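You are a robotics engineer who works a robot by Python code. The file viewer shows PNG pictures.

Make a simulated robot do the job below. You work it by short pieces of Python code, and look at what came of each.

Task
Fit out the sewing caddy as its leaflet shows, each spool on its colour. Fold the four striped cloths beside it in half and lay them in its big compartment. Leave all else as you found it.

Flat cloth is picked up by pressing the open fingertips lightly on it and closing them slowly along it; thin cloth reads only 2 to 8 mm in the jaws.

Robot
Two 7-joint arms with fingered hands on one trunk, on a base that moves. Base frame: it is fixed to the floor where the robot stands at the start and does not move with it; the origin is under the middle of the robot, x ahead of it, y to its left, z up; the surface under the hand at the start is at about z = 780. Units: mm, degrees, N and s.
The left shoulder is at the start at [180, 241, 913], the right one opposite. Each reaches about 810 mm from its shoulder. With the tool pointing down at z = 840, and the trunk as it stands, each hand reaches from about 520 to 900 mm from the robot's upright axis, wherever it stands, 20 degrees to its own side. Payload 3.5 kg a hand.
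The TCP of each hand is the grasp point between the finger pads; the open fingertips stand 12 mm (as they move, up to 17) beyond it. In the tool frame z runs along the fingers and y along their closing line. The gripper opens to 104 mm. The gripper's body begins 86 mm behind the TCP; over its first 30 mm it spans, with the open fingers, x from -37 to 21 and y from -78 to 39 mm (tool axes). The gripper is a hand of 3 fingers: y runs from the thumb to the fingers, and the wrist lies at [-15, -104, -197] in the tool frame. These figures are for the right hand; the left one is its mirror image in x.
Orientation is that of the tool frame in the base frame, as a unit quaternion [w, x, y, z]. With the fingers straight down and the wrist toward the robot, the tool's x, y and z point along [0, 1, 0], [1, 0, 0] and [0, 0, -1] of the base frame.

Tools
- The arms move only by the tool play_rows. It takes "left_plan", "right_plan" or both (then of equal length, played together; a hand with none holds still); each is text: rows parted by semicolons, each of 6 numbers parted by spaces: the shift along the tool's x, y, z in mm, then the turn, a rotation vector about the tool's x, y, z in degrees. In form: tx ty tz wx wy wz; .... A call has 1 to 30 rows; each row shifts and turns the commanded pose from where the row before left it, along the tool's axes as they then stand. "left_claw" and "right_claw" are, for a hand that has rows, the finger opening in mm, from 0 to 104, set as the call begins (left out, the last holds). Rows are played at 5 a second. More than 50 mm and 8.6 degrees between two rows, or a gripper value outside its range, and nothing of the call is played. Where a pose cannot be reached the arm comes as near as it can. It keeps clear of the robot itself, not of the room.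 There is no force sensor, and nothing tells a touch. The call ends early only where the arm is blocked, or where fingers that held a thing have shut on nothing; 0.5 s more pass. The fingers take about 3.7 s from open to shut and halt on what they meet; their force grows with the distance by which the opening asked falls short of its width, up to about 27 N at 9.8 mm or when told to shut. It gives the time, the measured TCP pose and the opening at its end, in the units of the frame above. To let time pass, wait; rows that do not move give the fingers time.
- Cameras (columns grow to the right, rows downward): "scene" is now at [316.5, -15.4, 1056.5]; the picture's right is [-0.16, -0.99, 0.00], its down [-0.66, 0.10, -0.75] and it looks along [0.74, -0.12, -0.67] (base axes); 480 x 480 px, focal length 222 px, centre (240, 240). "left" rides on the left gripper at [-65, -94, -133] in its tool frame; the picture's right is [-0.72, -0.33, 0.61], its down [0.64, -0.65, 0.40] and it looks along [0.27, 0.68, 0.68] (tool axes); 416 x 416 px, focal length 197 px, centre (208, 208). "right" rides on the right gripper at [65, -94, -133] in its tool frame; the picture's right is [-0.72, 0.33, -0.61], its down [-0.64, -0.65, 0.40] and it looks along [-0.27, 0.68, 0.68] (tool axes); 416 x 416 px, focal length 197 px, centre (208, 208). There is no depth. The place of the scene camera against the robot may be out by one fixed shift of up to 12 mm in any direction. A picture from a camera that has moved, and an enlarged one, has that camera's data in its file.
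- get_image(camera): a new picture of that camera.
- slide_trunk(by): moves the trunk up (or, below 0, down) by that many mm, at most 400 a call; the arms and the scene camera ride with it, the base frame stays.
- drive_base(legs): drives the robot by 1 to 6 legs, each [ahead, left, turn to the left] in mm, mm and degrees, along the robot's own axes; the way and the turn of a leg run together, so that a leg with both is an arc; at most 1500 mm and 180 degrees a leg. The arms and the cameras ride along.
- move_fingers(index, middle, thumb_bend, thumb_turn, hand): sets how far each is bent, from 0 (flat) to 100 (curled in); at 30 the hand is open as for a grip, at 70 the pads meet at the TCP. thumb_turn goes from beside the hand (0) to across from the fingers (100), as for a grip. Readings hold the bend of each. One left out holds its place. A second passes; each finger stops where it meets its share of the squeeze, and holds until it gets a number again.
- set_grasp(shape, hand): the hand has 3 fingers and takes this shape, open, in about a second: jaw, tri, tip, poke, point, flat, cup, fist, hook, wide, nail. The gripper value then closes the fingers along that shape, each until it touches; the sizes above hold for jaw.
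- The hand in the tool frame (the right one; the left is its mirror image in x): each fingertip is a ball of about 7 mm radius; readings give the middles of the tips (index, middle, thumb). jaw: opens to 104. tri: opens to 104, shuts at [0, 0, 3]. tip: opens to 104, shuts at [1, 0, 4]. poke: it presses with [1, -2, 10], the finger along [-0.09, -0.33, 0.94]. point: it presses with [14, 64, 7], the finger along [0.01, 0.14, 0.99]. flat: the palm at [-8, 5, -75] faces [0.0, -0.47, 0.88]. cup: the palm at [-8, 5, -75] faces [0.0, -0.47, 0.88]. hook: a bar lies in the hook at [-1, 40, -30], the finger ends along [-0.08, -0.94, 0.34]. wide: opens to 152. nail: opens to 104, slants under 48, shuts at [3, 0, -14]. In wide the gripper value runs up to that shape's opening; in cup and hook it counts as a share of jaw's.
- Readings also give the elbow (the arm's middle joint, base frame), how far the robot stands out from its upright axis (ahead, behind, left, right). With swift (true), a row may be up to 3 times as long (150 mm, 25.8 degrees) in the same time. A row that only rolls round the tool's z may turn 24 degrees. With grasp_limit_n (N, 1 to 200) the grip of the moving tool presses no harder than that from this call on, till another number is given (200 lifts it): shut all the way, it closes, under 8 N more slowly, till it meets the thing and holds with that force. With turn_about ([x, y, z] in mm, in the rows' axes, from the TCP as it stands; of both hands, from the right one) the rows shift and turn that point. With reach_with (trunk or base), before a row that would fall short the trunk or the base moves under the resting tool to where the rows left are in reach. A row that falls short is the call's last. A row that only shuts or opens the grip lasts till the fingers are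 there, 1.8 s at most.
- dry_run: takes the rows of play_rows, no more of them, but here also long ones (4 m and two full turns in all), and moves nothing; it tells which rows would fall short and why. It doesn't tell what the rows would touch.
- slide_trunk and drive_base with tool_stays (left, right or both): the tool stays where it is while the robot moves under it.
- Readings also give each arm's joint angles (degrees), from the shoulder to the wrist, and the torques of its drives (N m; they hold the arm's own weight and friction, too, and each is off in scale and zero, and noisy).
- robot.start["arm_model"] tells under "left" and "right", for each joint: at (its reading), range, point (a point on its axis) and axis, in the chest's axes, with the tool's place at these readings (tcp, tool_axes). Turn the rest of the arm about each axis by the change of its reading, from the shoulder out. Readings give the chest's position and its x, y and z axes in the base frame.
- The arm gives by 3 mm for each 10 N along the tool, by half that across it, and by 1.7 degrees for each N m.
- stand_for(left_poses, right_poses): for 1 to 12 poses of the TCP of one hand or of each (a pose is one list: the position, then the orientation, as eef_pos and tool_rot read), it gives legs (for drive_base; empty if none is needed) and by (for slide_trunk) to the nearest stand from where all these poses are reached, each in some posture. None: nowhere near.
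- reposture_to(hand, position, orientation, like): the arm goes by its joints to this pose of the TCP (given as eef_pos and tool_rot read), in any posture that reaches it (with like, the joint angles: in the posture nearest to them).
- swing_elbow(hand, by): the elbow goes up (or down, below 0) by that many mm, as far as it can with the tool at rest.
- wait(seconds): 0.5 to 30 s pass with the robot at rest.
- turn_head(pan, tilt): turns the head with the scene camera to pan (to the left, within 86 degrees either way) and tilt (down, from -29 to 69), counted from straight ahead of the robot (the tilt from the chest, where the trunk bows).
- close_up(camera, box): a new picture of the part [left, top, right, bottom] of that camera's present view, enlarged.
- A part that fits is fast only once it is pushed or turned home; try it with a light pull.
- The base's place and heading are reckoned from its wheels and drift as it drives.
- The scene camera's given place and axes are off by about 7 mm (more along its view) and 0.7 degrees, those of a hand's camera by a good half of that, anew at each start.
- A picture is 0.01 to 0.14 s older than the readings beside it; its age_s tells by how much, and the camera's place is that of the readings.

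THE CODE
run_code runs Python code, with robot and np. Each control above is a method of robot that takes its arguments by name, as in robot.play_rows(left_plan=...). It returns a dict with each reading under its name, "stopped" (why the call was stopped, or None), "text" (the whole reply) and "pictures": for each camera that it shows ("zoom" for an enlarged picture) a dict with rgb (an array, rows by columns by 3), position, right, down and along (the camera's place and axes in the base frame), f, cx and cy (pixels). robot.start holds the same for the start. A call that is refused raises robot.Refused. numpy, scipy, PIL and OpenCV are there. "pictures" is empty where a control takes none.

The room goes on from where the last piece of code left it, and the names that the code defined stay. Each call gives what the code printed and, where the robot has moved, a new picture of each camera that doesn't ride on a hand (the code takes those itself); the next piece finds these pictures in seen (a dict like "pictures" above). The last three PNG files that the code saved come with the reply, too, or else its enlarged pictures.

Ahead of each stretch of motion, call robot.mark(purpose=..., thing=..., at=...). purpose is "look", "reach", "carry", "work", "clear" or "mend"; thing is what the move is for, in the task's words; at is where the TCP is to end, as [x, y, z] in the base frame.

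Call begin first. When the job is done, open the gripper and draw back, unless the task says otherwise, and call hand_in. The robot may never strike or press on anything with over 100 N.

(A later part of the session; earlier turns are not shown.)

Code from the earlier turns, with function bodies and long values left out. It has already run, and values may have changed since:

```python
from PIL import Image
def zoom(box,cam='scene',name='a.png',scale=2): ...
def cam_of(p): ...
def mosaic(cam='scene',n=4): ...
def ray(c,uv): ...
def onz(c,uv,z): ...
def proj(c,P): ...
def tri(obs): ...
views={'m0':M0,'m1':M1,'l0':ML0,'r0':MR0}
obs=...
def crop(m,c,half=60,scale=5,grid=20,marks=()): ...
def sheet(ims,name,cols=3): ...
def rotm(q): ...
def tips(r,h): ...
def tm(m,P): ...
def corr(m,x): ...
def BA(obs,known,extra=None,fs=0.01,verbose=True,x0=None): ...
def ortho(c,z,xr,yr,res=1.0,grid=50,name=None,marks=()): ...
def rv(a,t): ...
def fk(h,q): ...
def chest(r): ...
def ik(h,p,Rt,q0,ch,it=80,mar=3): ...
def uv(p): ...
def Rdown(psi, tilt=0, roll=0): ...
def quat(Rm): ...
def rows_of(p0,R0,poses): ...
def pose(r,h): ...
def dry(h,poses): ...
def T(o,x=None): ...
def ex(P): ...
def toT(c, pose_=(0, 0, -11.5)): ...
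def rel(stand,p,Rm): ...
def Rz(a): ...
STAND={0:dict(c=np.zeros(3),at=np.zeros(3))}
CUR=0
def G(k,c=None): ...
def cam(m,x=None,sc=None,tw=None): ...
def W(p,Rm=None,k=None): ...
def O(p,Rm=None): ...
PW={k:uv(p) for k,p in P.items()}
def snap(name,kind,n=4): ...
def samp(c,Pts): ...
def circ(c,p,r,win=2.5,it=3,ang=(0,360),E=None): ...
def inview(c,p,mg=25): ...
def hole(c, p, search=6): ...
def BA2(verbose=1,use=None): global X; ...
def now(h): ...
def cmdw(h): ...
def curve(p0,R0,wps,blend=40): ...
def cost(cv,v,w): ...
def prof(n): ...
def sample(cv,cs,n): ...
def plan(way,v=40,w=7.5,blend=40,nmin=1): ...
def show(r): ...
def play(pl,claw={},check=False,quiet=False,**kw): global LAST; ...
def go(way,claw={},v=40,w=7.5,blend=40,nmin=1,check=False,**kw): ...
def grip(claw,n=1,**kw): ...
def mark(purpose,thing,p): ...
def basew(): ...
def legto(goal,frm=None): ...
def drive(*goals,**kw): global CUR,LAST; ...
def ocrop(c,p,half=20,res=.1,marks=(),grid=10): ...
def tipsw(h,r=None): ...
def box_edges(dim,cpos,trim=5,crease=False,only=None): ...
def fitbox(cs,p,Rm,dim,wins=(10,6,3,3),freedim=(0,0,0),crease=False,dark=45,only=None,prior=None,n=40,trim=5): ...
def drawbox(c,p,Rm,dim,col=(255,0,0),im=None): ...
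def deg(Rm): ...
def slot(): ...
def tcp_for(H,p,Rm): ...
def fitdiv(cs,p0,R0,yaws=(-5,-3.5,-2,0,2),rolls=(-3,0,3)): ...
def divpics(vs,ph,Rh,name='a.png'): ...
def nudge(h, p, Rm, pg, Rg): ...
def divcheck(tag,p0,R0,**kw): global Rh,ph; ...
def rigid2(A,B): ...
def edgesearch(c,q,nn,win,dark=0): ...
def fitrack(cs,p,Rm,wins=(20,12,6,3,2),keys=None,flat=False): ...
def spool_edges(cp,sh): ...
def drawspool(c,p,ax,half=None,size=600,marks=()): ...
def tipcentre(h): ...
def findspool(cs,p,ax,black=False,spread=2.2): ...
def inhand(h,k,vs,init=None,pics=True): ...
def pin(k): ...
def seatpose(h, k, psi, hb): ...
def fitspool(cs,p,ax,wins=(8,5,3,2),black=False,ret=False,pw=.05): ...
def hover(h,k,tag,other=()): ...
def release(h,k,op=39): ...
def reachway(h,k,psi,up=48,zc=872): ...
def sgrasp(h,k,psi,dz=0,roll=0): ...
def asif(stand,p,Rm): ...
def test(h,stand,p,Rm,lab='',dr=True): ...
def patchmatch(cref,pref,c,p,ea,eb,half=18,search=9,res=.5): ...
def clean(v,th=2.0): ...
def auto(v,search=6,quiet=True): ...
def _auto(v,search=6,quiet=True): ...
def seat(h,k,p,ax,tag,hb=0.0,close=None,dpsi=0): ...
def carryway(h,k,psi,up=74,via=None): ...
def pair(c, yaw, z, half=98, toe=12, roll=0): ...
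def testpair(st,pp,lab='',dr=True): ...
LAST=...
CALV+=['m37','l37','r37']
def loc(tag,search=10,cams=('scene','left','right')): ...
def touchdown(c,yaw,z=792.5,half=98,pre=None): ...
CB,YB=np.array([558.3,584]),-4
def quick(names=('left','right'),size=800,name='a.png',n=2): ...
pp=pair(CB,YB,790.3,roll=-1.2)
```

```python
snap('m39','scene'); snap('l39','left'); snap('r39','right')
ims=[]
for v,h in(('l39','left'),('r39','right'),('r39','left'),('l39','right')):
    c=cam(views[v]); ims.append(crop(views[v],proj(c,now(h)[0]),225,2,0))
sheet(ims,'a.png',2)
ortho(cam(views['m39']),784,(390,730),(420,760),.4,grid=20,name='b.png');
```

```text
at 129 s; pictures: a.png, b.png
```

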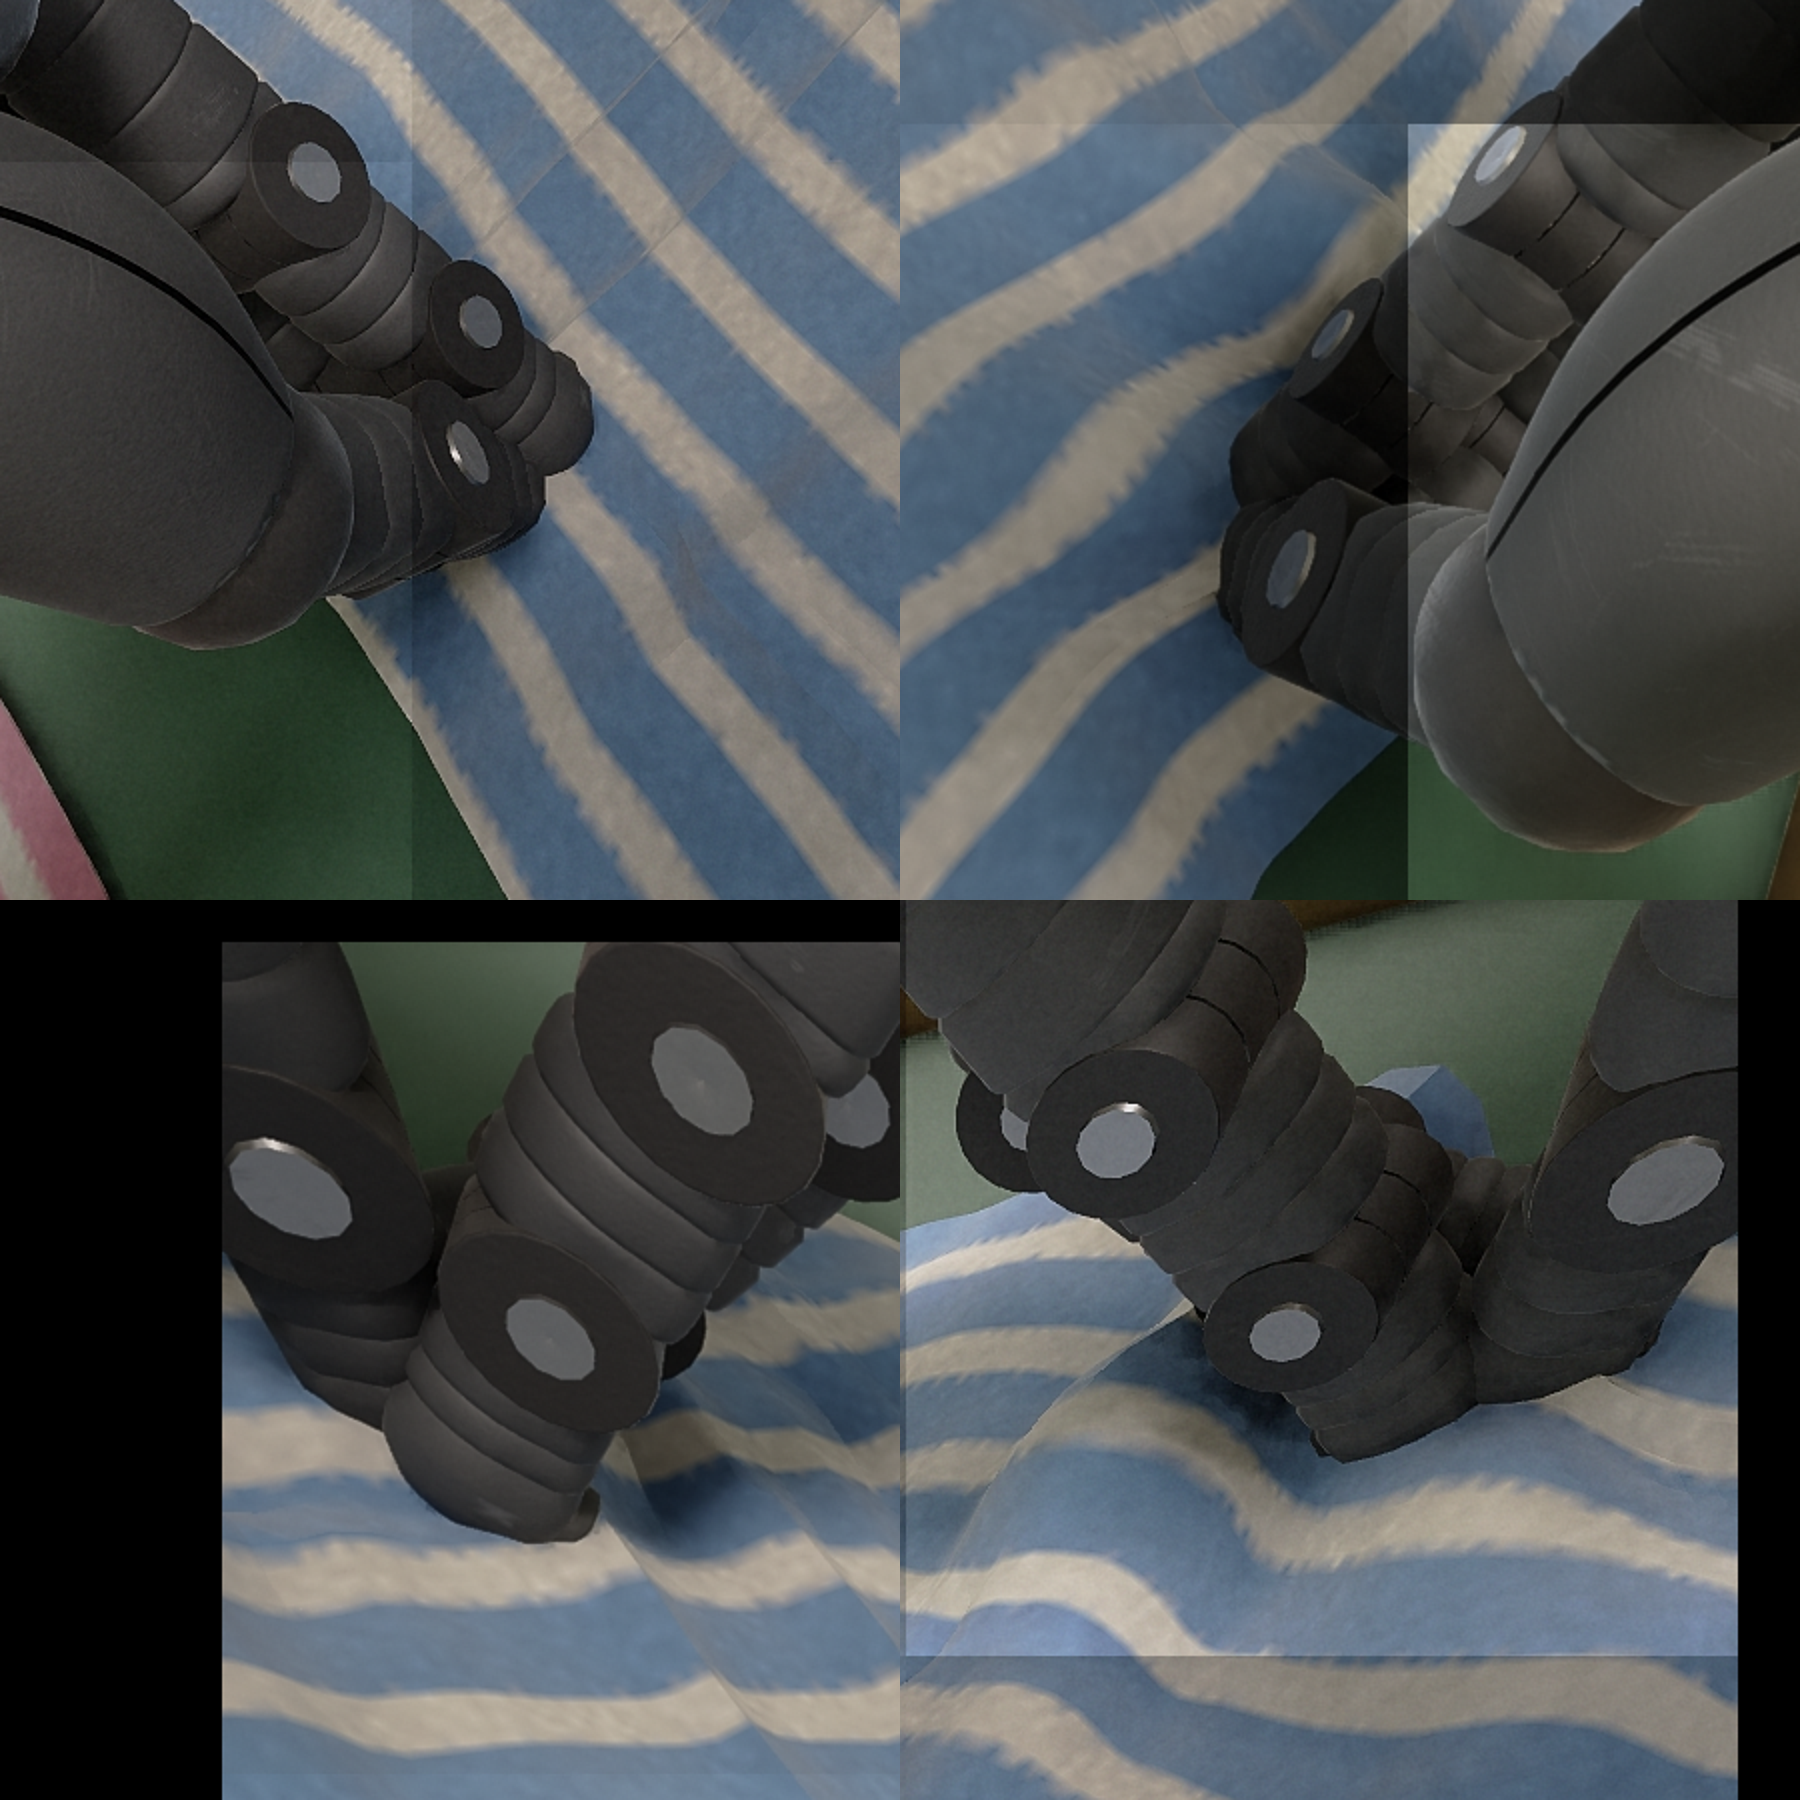

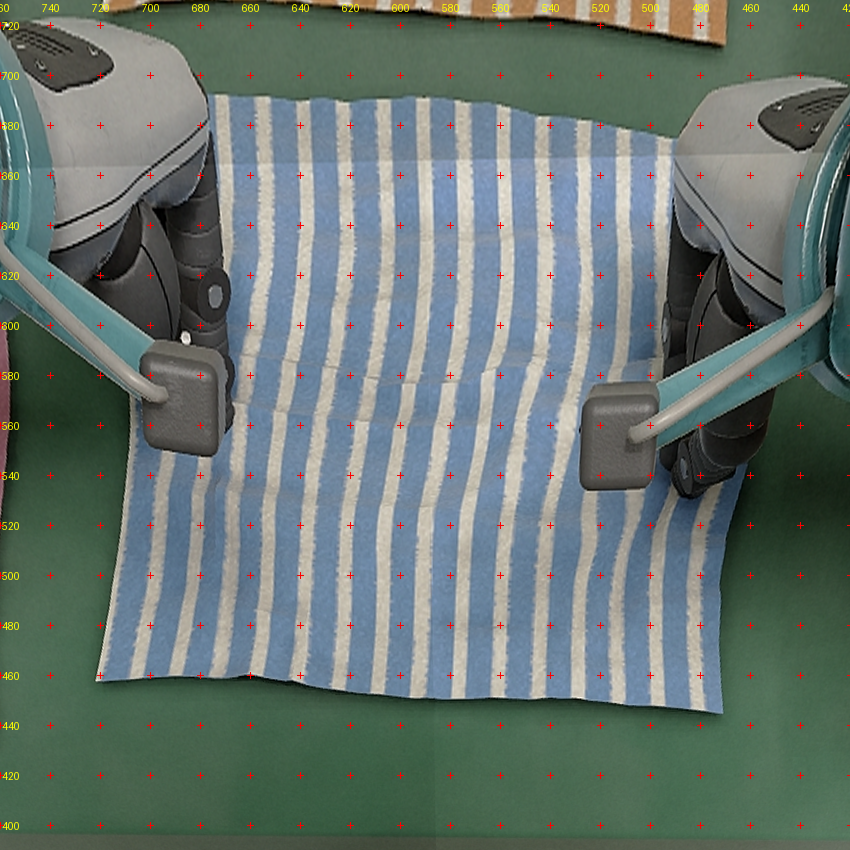

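```python
mark('mend','blue striped cloth',pair(CB,YB,790.5)['left'][0])
pp=pair(CB,YB,790.6,roll=-1.2)
play({h:[pp[h]]*10 for h in pp},{'left':64,'right':64})
for h in pp: print(h,np.round(tipsw(h),1).tolist(),LAST[h+'_fingertips'],LAST[h+'_joint torques'])
def cross(tag,half=225,sc=2):
    snap('m'+tag,'scene'); snap('l'+tag,'left'); snap('r'+tag,'right'); ims=[]
    for v,h in(('l','left'),('r','right'),('r','left'),('l','right')):
        c=cam(views[v+tag]); q=np.clip(proj(c,now(h)[0]),half,1664-half); ims.append(crop(views[v+tag],q,half,sc,0))
    sheet(ims,'a.png',2)
cross('40',300,1)
ortho(cam(views['m40']),784,(390,730),(420,760),.4,grid=20,name='b.png');
```

```text
t 131.3 stop None
 left [565.9 681.  792.4] err [ 0.7 -0.7  1.8] [-0.2  0.3 -0.1] open 65.1 q [108, 38, -100, 116, 50, -66, 73]
 right [550.7 486.7 793.1] err [-0.7  0.4  2.5] [0.1 0.5 0.3] open 45.3 q [108, 37, -101, 120, -132, 74, -96] left joints allow a turn about the tool's z of: [200.0, -120.0] right joints allow a turn about the tool's z of: [300.0, -50.0]
left [[600.5, 664.1, 788.6], [607.1, 680.9, 789.0], [525.2, 692.4, 789.4]] [[-6.7, 37.9, 4.4], [11.3, 39.6, 4.0], [-0.3, -42.3, 2.3]] [9.32, -0.12, 3.88, -0.2, 0.24, 0.0, -0.28]
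right [[575.5, 496.6, 790.3], [580.3, 478.9, 790.4], [518.1, 482.6, 788.9]] [[6.3, 25.9, 3.1], [-11.9, 28.1, 3.1], [0.7, -32.9, 3.8]] [9.25, -0.17, 4.69, -1.15, -0.75, 0.16, -0.01]
at 131 s; pictures: scene, a.png, b.png
```

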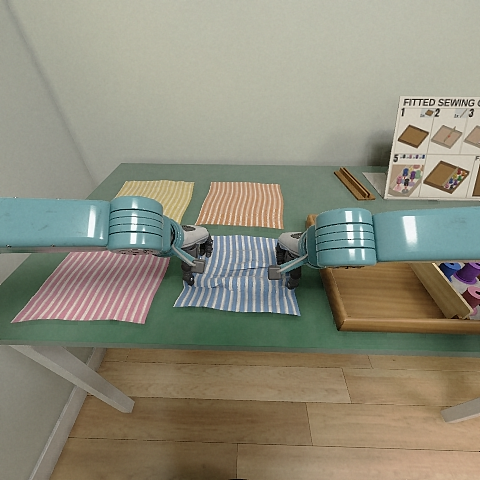

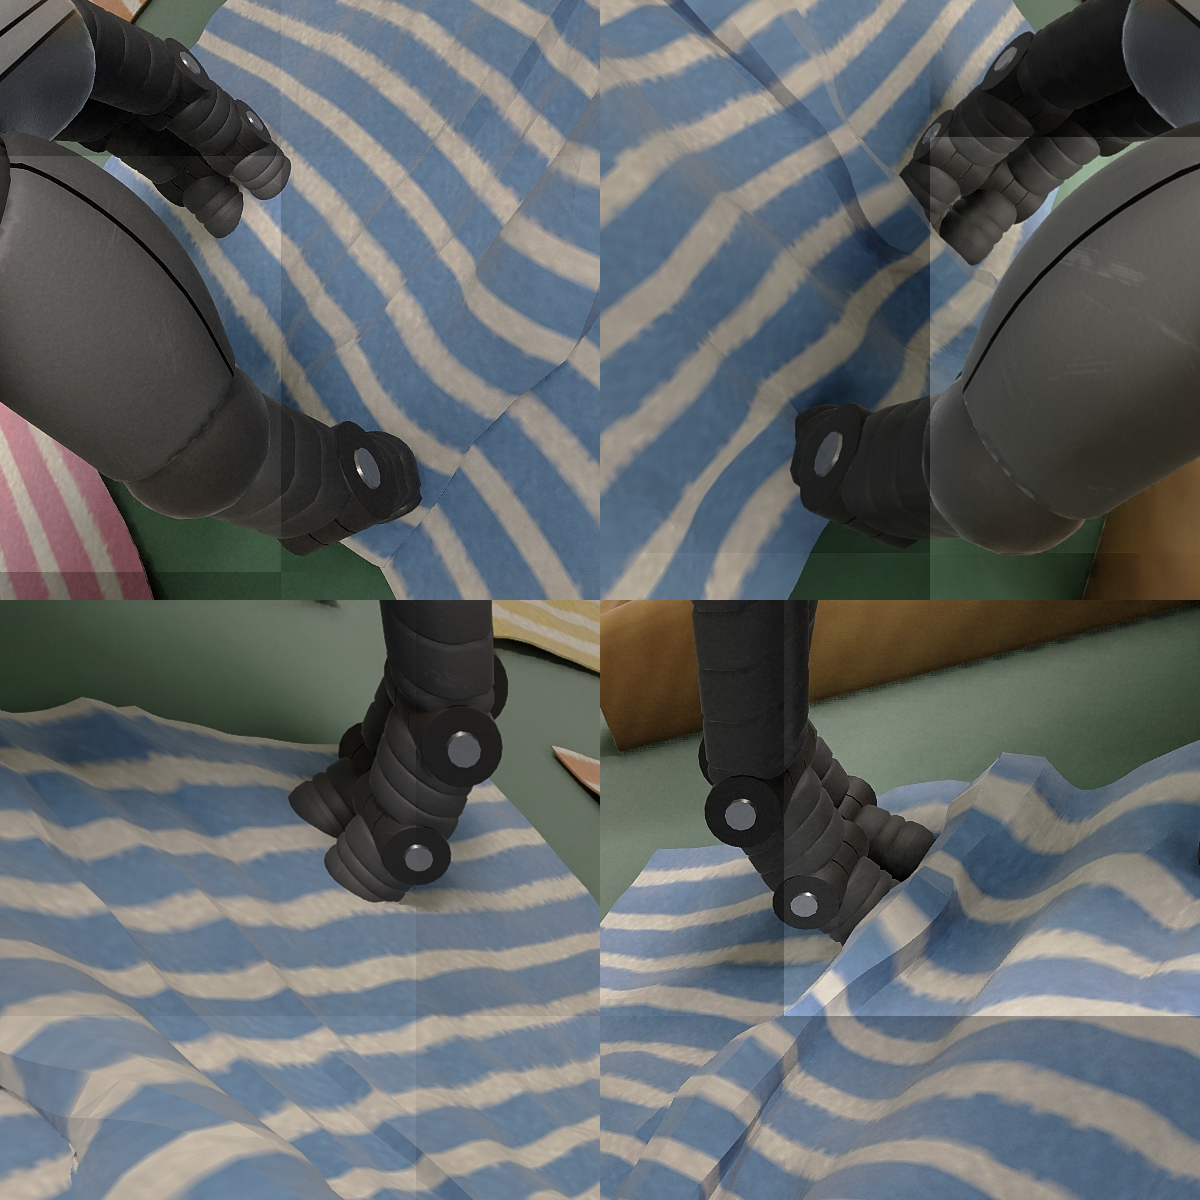

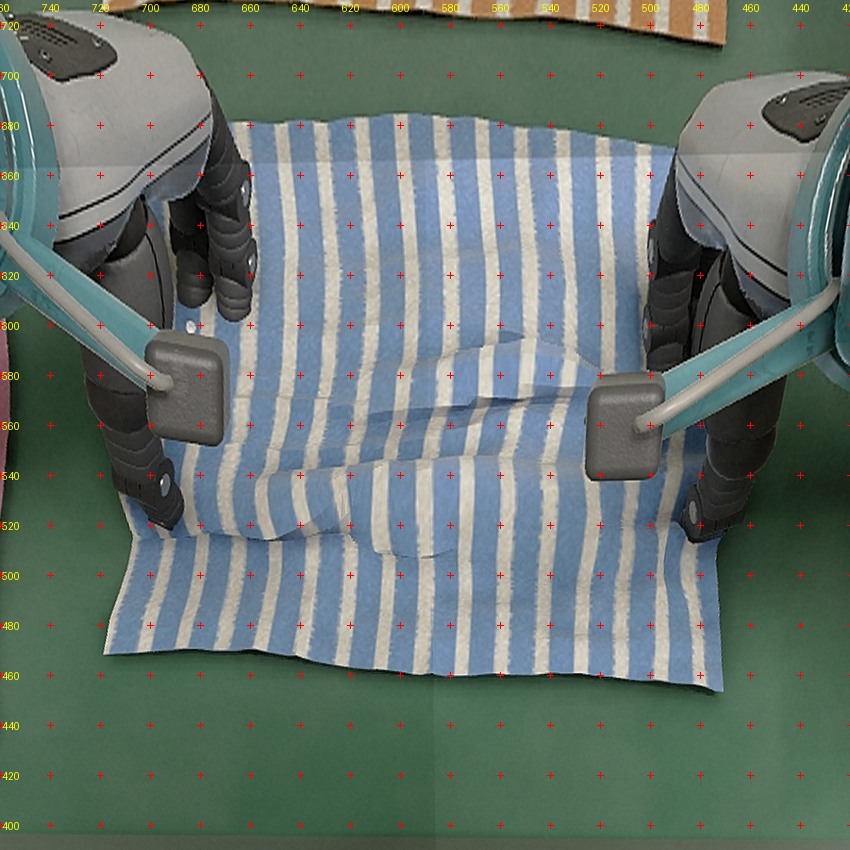

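```python
r_=robot.get_image(camera='scene'); print(r_['text'][:600])
snap('m41','scene'); snap('l41','left'); snap('r41','right')
Image.fromarray(views['l41']['rgb']).resize((1248,1248),Image.LANCZOS).save('a.png')
Image.fromarray(views['r41']['rgb']).resize((1248,1248),Image.LANCZOS).save('b.png')
crop(views['m41'],(960,1100),300,2,0).save('c.png')
```

```text
taken
at 131 s; pictures: a.png, b.png, c.png
```

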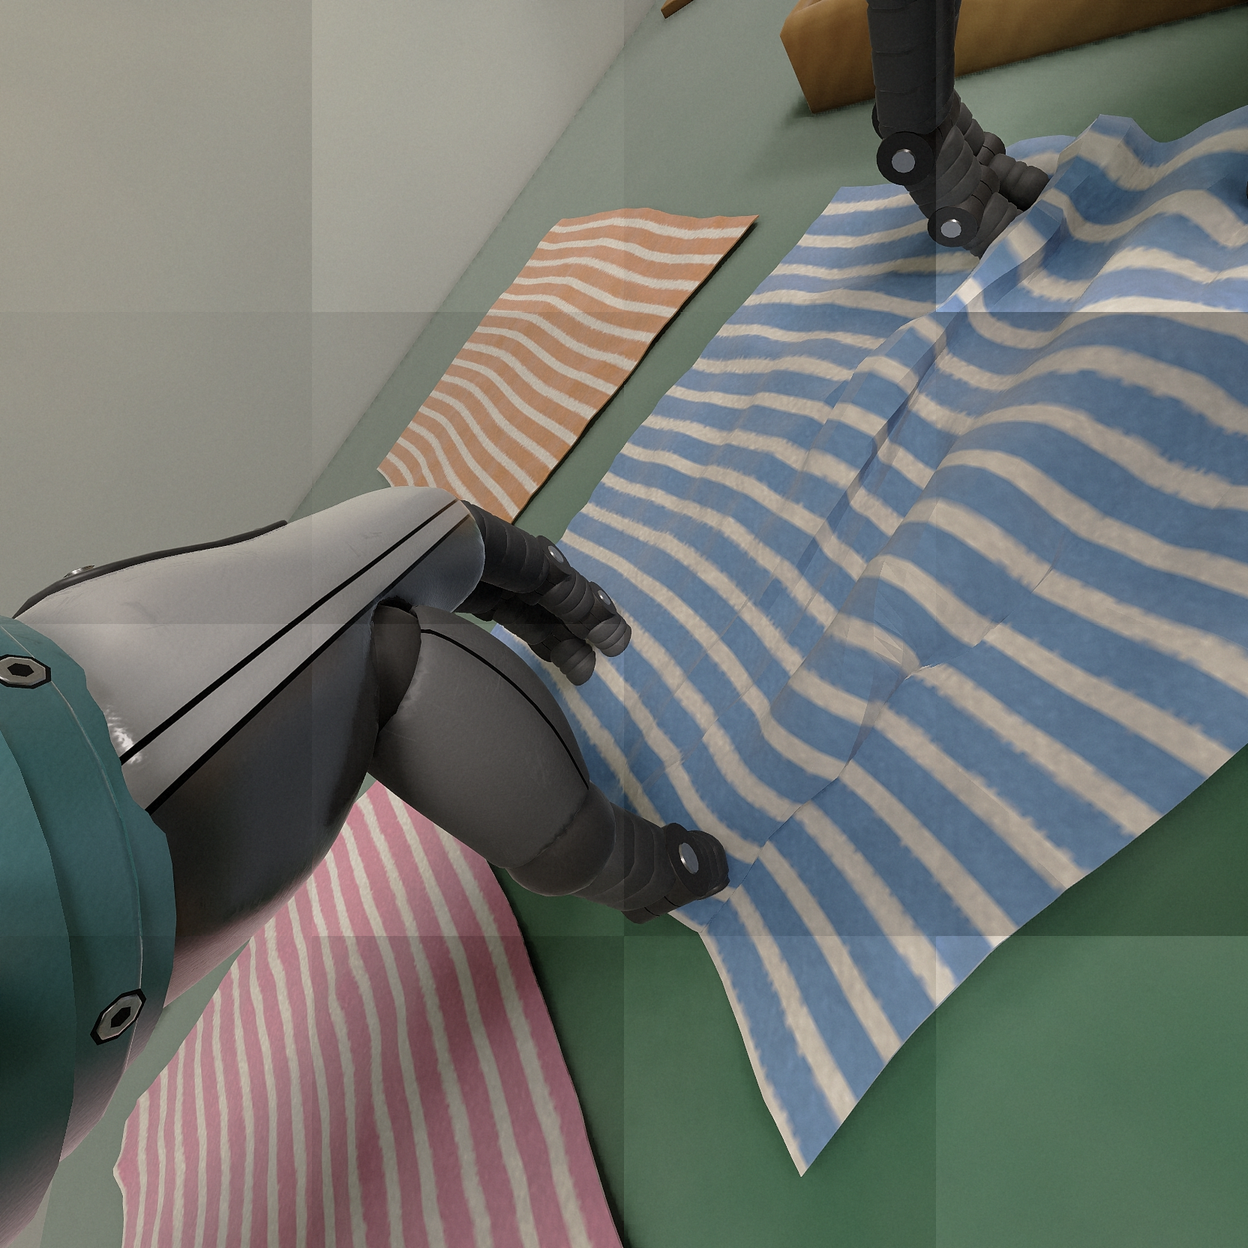

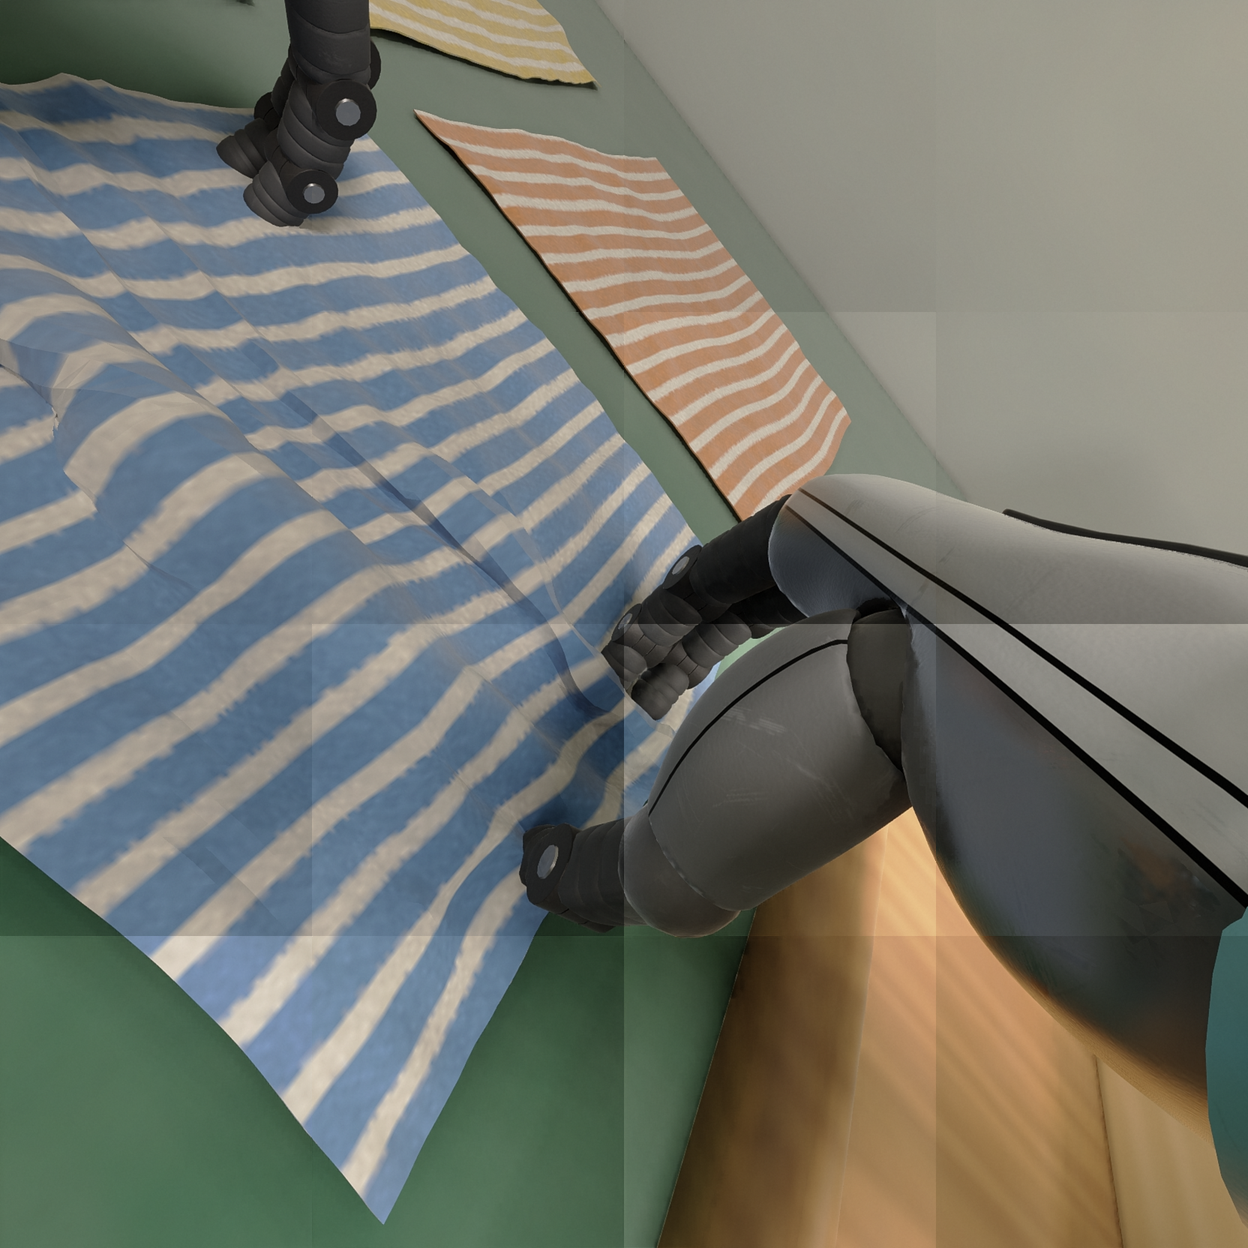

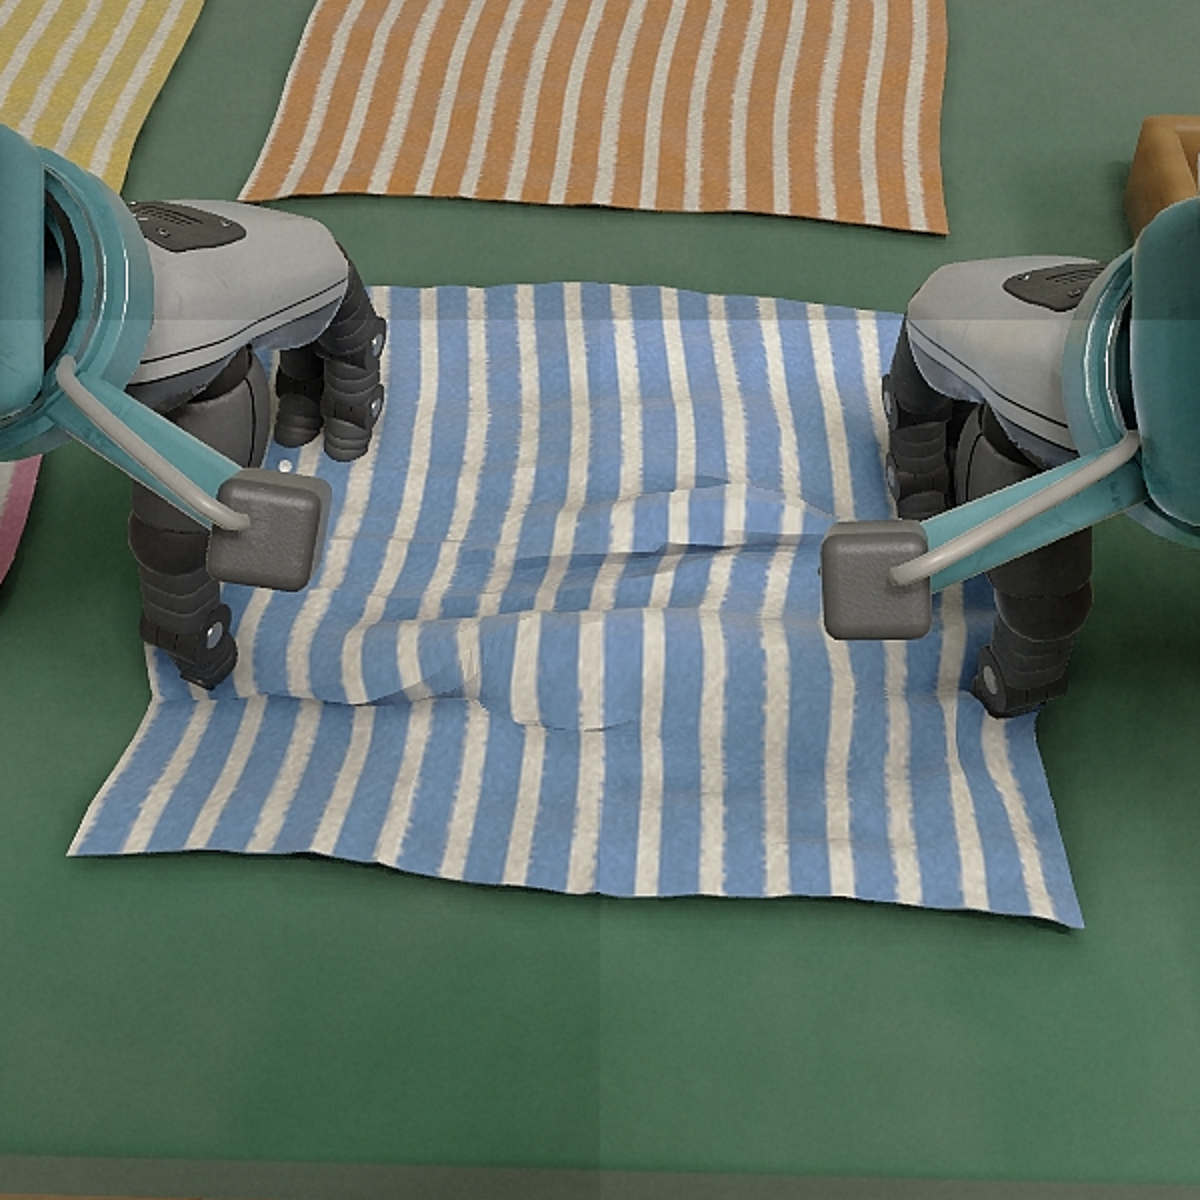

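```python
def thumbpose(h,P3,yaw,roll,ty=-52.5):
    Rm=pair((0,0),yaw,0,roll=roll)[h][1]; return np.array(P3,float)-Rm@np.array([0,ty,2.6]),Rm
TP={'left':np.array([483,676.]),'right':np.array([470,497.])}
way={}
for h in TP:
    p,Rm=cmdw(h); way[h]=[(p+[0,0,24],Rm),thumbpose(h,[*TP[h],812],-4,-8),thumbpose(h,[*TP[h],793],-4,-8)]
pl=plan(way,v=11,w=3,blend=10)
for h in TP: pl[h]+=[thumbpose(h,[*TP[h],z],-4,-8) for z in(789.5,787.8)]
mark('mend','blue striped cloth',thumbpose('left',[437,679,788],-4,-8)[0])
if play(pl,check=True):
    play(pl,{'left':90,'right':90})
    for h in TP: print(np.round(tipsw(h),1).tolist())
    go({h:[thumbpose(h,[TP[h][0]-46,TP[h][1]+3,787.8],-4,-8)] for h in TP},v=6)
    for h in TP: print(np.round(tipsw(h),1).tolist())
    snap('m42','scene'); ortho(cam(views['m42']),784,(380,730),(420,760),.4,grid=20,name='b.png')
    quick()
```

```text
11 rows: ['every row is in reach']
t 134.1 stop None
 left [533.  661.4 797.8] err [ 0.3 -0.2  0.3] [-0.1  0.3 -0.1] open 89.3 q [107, 36, -101, 127, 38, -74, 85]
 right [521.2 504.7 798.8] err [0.1 0.3 1.3] [0.1 0.4 0.1] open 90.2 q [108, 34, -102, 130, -142, 84, -85] left joints allow a turn about the tool's z of: [50.0, -100.0] right joints allow a turn about the tool's z of: [290.0, -60.0]
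[[581.6, 640.9, 800.9], [586.4, 658.0, 801.0], [482.3, 675.1, 787.8]]
[[571.7, 517.2, 801.1], [574.0, 500.9, 801.8], [469.3, 496.9, 789.6]]
t 136.4 stop None
 left [487.3 664.3 797.5] err [ 0.7 -0.3 -0. ] [-0.2  0.4 -0.1] open 88.7 q [106, 37, -102, 136, 35, -81, 90]
 right [475.7 507.7 798. ] err [0.6 0.4 0.5] [0.2 0.4 0.2] open 88.7 q [106, 32, -103, 138, -144, 91, -79] left joints allow a turn about the tool's z of: [60.0, -80.0] right joints allow a turn about the tool's z of: [280.0, -70.0]
[[536.0, 643.9, 800.5], [540.8, 660.9, 800.6], [436.7, 678.0, 787.5]]
[[526.2, 520.3, 800.3], [528.6, 504.1, 801.1], [423.9, 499.9, 788.8]]
at 136 s; pictures: scene, b.png, a.png
```

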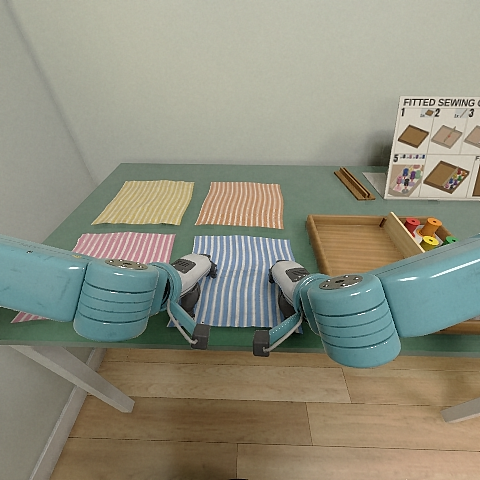

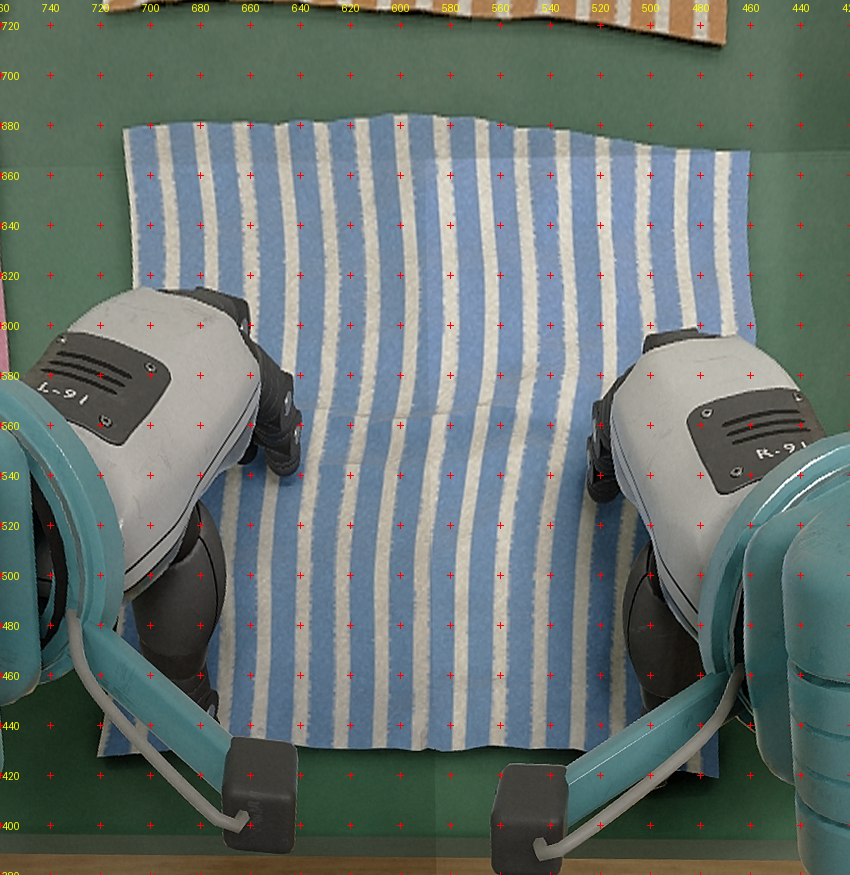

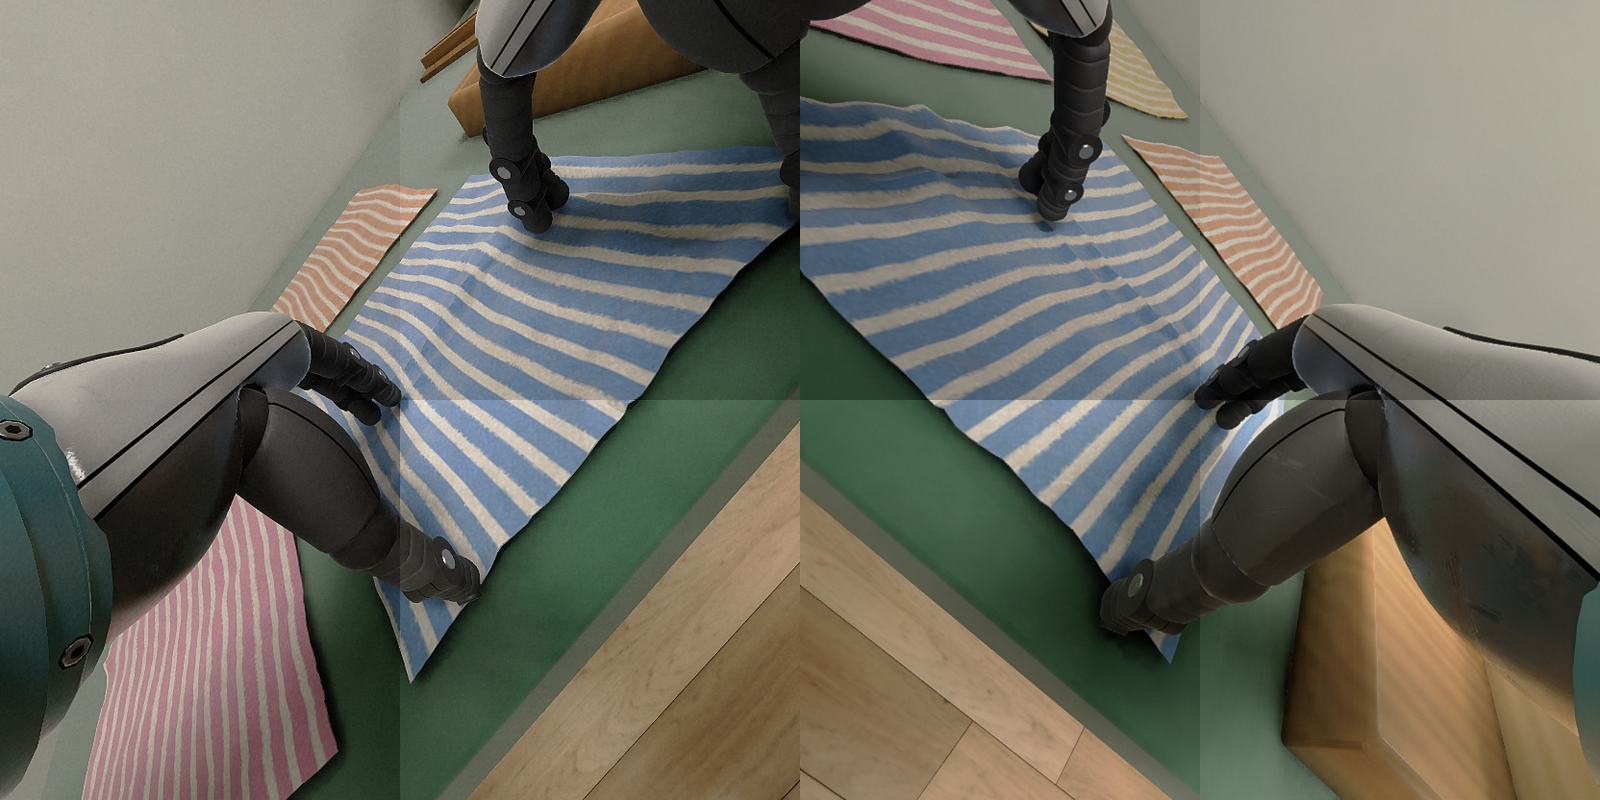

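```python
CB,YB=np.array([550.2,586]),-3
way={}; RO=1.5
for h in('left','right'):
    p,Rm=cmdw(h); a=pair(CB,YB,815,roll=RO)[h]; way[h]=[(p+[0,0,20],Rm),a,pair(CB,YB,800,roll=RO)[h]]
pl=plan(way,v=13,w=3,blend=12)
for z in(796,793,790.5,789.3):
    for h in pl: pl[h].append(pair(CB,YB,z,roll=RO)[h])
mark('reach','blue striped cloth',pair(CB,YB,790)['left'][0])
def loadinfo():
    for h in('left','right'):
        p,Rm=now(h); print(h,'z',round(p[2],1),'roll',round(-np.degrees(np.arcsin(Rm[2,1])),2),'tips z',np.round(tipsw(h)[:,2],1),'y',[t[1] for t in LAST[h+'_fingertips']],LAST[h+'_bend'])
if play(pl,check=True):
    play(pl,{'left':48,'right':48}); loadinfo()
```

```text
14 rows: ['every row is in reach']
t 139.7 stop None
 left [556.6 683.  792.4] err [ 1.2 -0.9  3.1] [ 0.  -0.6 -0.2] open 47.7 q [107, 38, -99, 117, 51, -68, 73]
 right [546.6 488.3 793.2] err [1.6 0.1 3.9] [ 0.1 -0.6  0.1] open 48.0 q [107, 37, -99, 120, -131, 74, -98] left joints allow a turn about the tool's z of: [200.0, -140.0] right joints allow a turn about the tool's z of: [300.0, -50.0]
left z 792.4 roll 0.89 tips z [787.8 788.1 789.7] y [31.1, 30.6, -32.7] [52.0, 52.0, 51.0, 100.0]
right z 793.2 roll 0.82 tips z [789.1 789.5 791.1] y [29.6, 30.5, -32.0] [52.0, 52.0, 50.0, 100.0]
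at 140 s; pictures: scene
```

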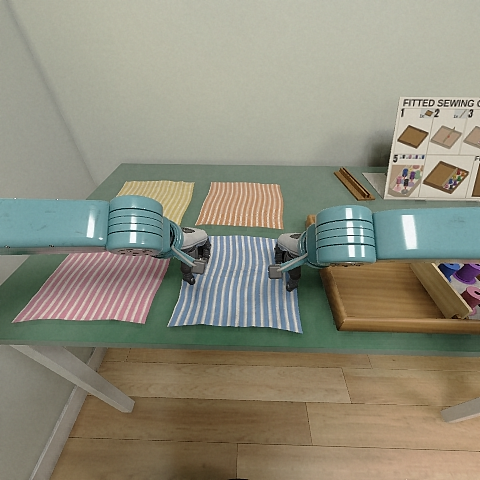

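```python
mark('work','blue striped cloth',pair(CB,YB,790)['left'][0])
pp=pair(CB,YB,788.8,roll=-0.2); pp['right']=(pp['right'][0]+[0,0,.8],pp['right'][1])
play({h:[pp[h]] for h in pp}); loadinfo()
grip({'left':24,'right':24},1); loadinfo()
cross('43',300,1)
ortho(cam(views['m43']),784,(390,730),(420,760),.4,grid=20,name='b.png');
```

```text
t 140.5 stop None
 left [556.4 683.  791.8] err [ 1.  -0.8  3. ] [-0.  -0.3 -0.1] open 47.7 q [108, 38, -100, 118, 49, -68, 75]
 right [545.7 488.8 792.9] err [0.6 0.7 3.3] [ 0.3 -0.2  0.1] open 48.0 q [108, 37, -100, 121, -132, 74, -96] left joints allow a turn about the tool's z of: [210.0, -120.0] right joints allow a turn about the tool's z of: [300.0, -50.0]
left z 791.8 roll -0.47 tips z [787.6 788.3 788.3] y [31.4, 30.6, -32.7] [51.0, 52.0, 51.0, 100.0]
right z 792.9 roll -0.4 tips z [788.5 789.5 790.1] y [31.5, 30.8, -32.0] [51.0, 52.0, 50.0, 100.0]
t 142.4 stop stopped in row 1 (left hand): the held thing left the tool; the commanded pose is now the measured one
 left [555.6 682.4 792.5] err [ 0.2 -1.5  3.7] [-0.1  0.1 -0.1] open 22.6 q [108, 38, -100, 118, 50, -68, 75]
 right [546.2 489.  792. ] err [1.1 0.9 2.4] [ 0.3 -0.2  0.1] open 17.1 q [108, 37, -100, 121, -132, 74, -96] left joints allow a turn about the tool's z of: [210.0, -120.0] right joints allow a turn about the tool's z of: [300.0, -50.0] stopped in row 1 (left hand): the held thing left the tool; the commanded pose is now the measured one
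t: 142.4
left_eef_pos: [680.9, 544.2, 792.5]
left_tool_rot: [0.001, 0.852, 0.524, 0.0]
left_opening: 22.6
left_shape: jaw
left_bend: [59.0, 61.0, 61.0, 100.0]
left_fingertips: [[-6.4, 21.5, 4.1], [10.7, 18.5, 4.1], [-0.2, -21.5, 3.4]]
left_joint angles: [107.6, 37.9, -99.9, 117.9, 49.8, -68.0, 74.6]
left_joint torques: [9.38, -0.27, 3.96, -1.37, -0.33, -0.08, -0.21]
left_elbow: [573.0, 880.0, 1033.1]
right_eef_pos: [632.6, 356.7, 792.0]
right_tool_rot: [0.001, 0.723, 0.691, 0.004]
right_opening: 17.1
right_shape: jaw
right_bend: [67.0, 65.0, 65.0, 100.0]
right_fingertips: [[5.3, 11.9, 3.5], [-10.1, 14.9, 2.6], [-0.7, -8.1, 1.0]]
right_joint angles: [107.5, 37.3, -100.1, 120.9, -132.4, 74.1, -96.3]
right_joint torques: [9.93, 0.02, 5.45, 0.63, -0.05, 0.13, 0.02]
right_elbow: [418.0, 91.0, 1032.0]
left joints allow a turn about the tool's z of: [210.0, -120.0]
right joints allow a turn about the tool's z of: [300.0, -50.0]
trunk travel left (down, up): [-136.0, 618.0]
robot x, y, heading: [121.9, 559.1, -11.1]
stands out: [610.0, 240.0, 470.0, 460.0]
chest position: [224.7, 538.3, 1041.9]
chest axes: [[0.9373, -0.1867, -0.2943], [0.1954, 0.9807, 0.0001], [0.2886, -0.0576, 0.9557]]
head pan, tilt: [0.0, 42.0]
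stopped in row 1 (left hand): the held thing left the tool; the commanded pose is now the measured one
Traceback (most recent call last):
  File "code77", line 5, in <module>
    grip({'left':24,'right':24},1); loadinfo()
    ~~~~^^^^^^^^^^^^^^^^^^^^^^^^^^
  File "code18", line 132, in grip
    def grip(claw,n=1,**kw): return play({h:[cmdw(h)]*n for h in claw},claw,**kw)
                                    ~~~~^^^^^^^^^^^^^^^^^^^^^^^^^^^^^^^^^^^^^^^^^
  File "code18", line 125, in play
    raise RuntimeError('stopped')
RuntimeError: stopped
at 142 s; pictures: scene
```

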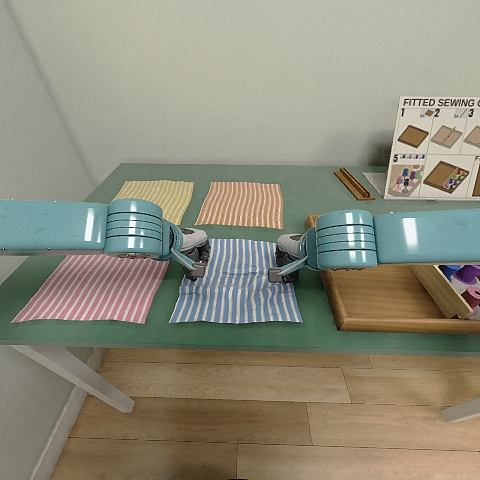

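```python
cross('43',300,1)
ortho(cam(views['m43']),784,(390,730),(420,760),.4,grid=20,name='b.png');
```

```text
at 142 s; pictures: a.png, b.png
```

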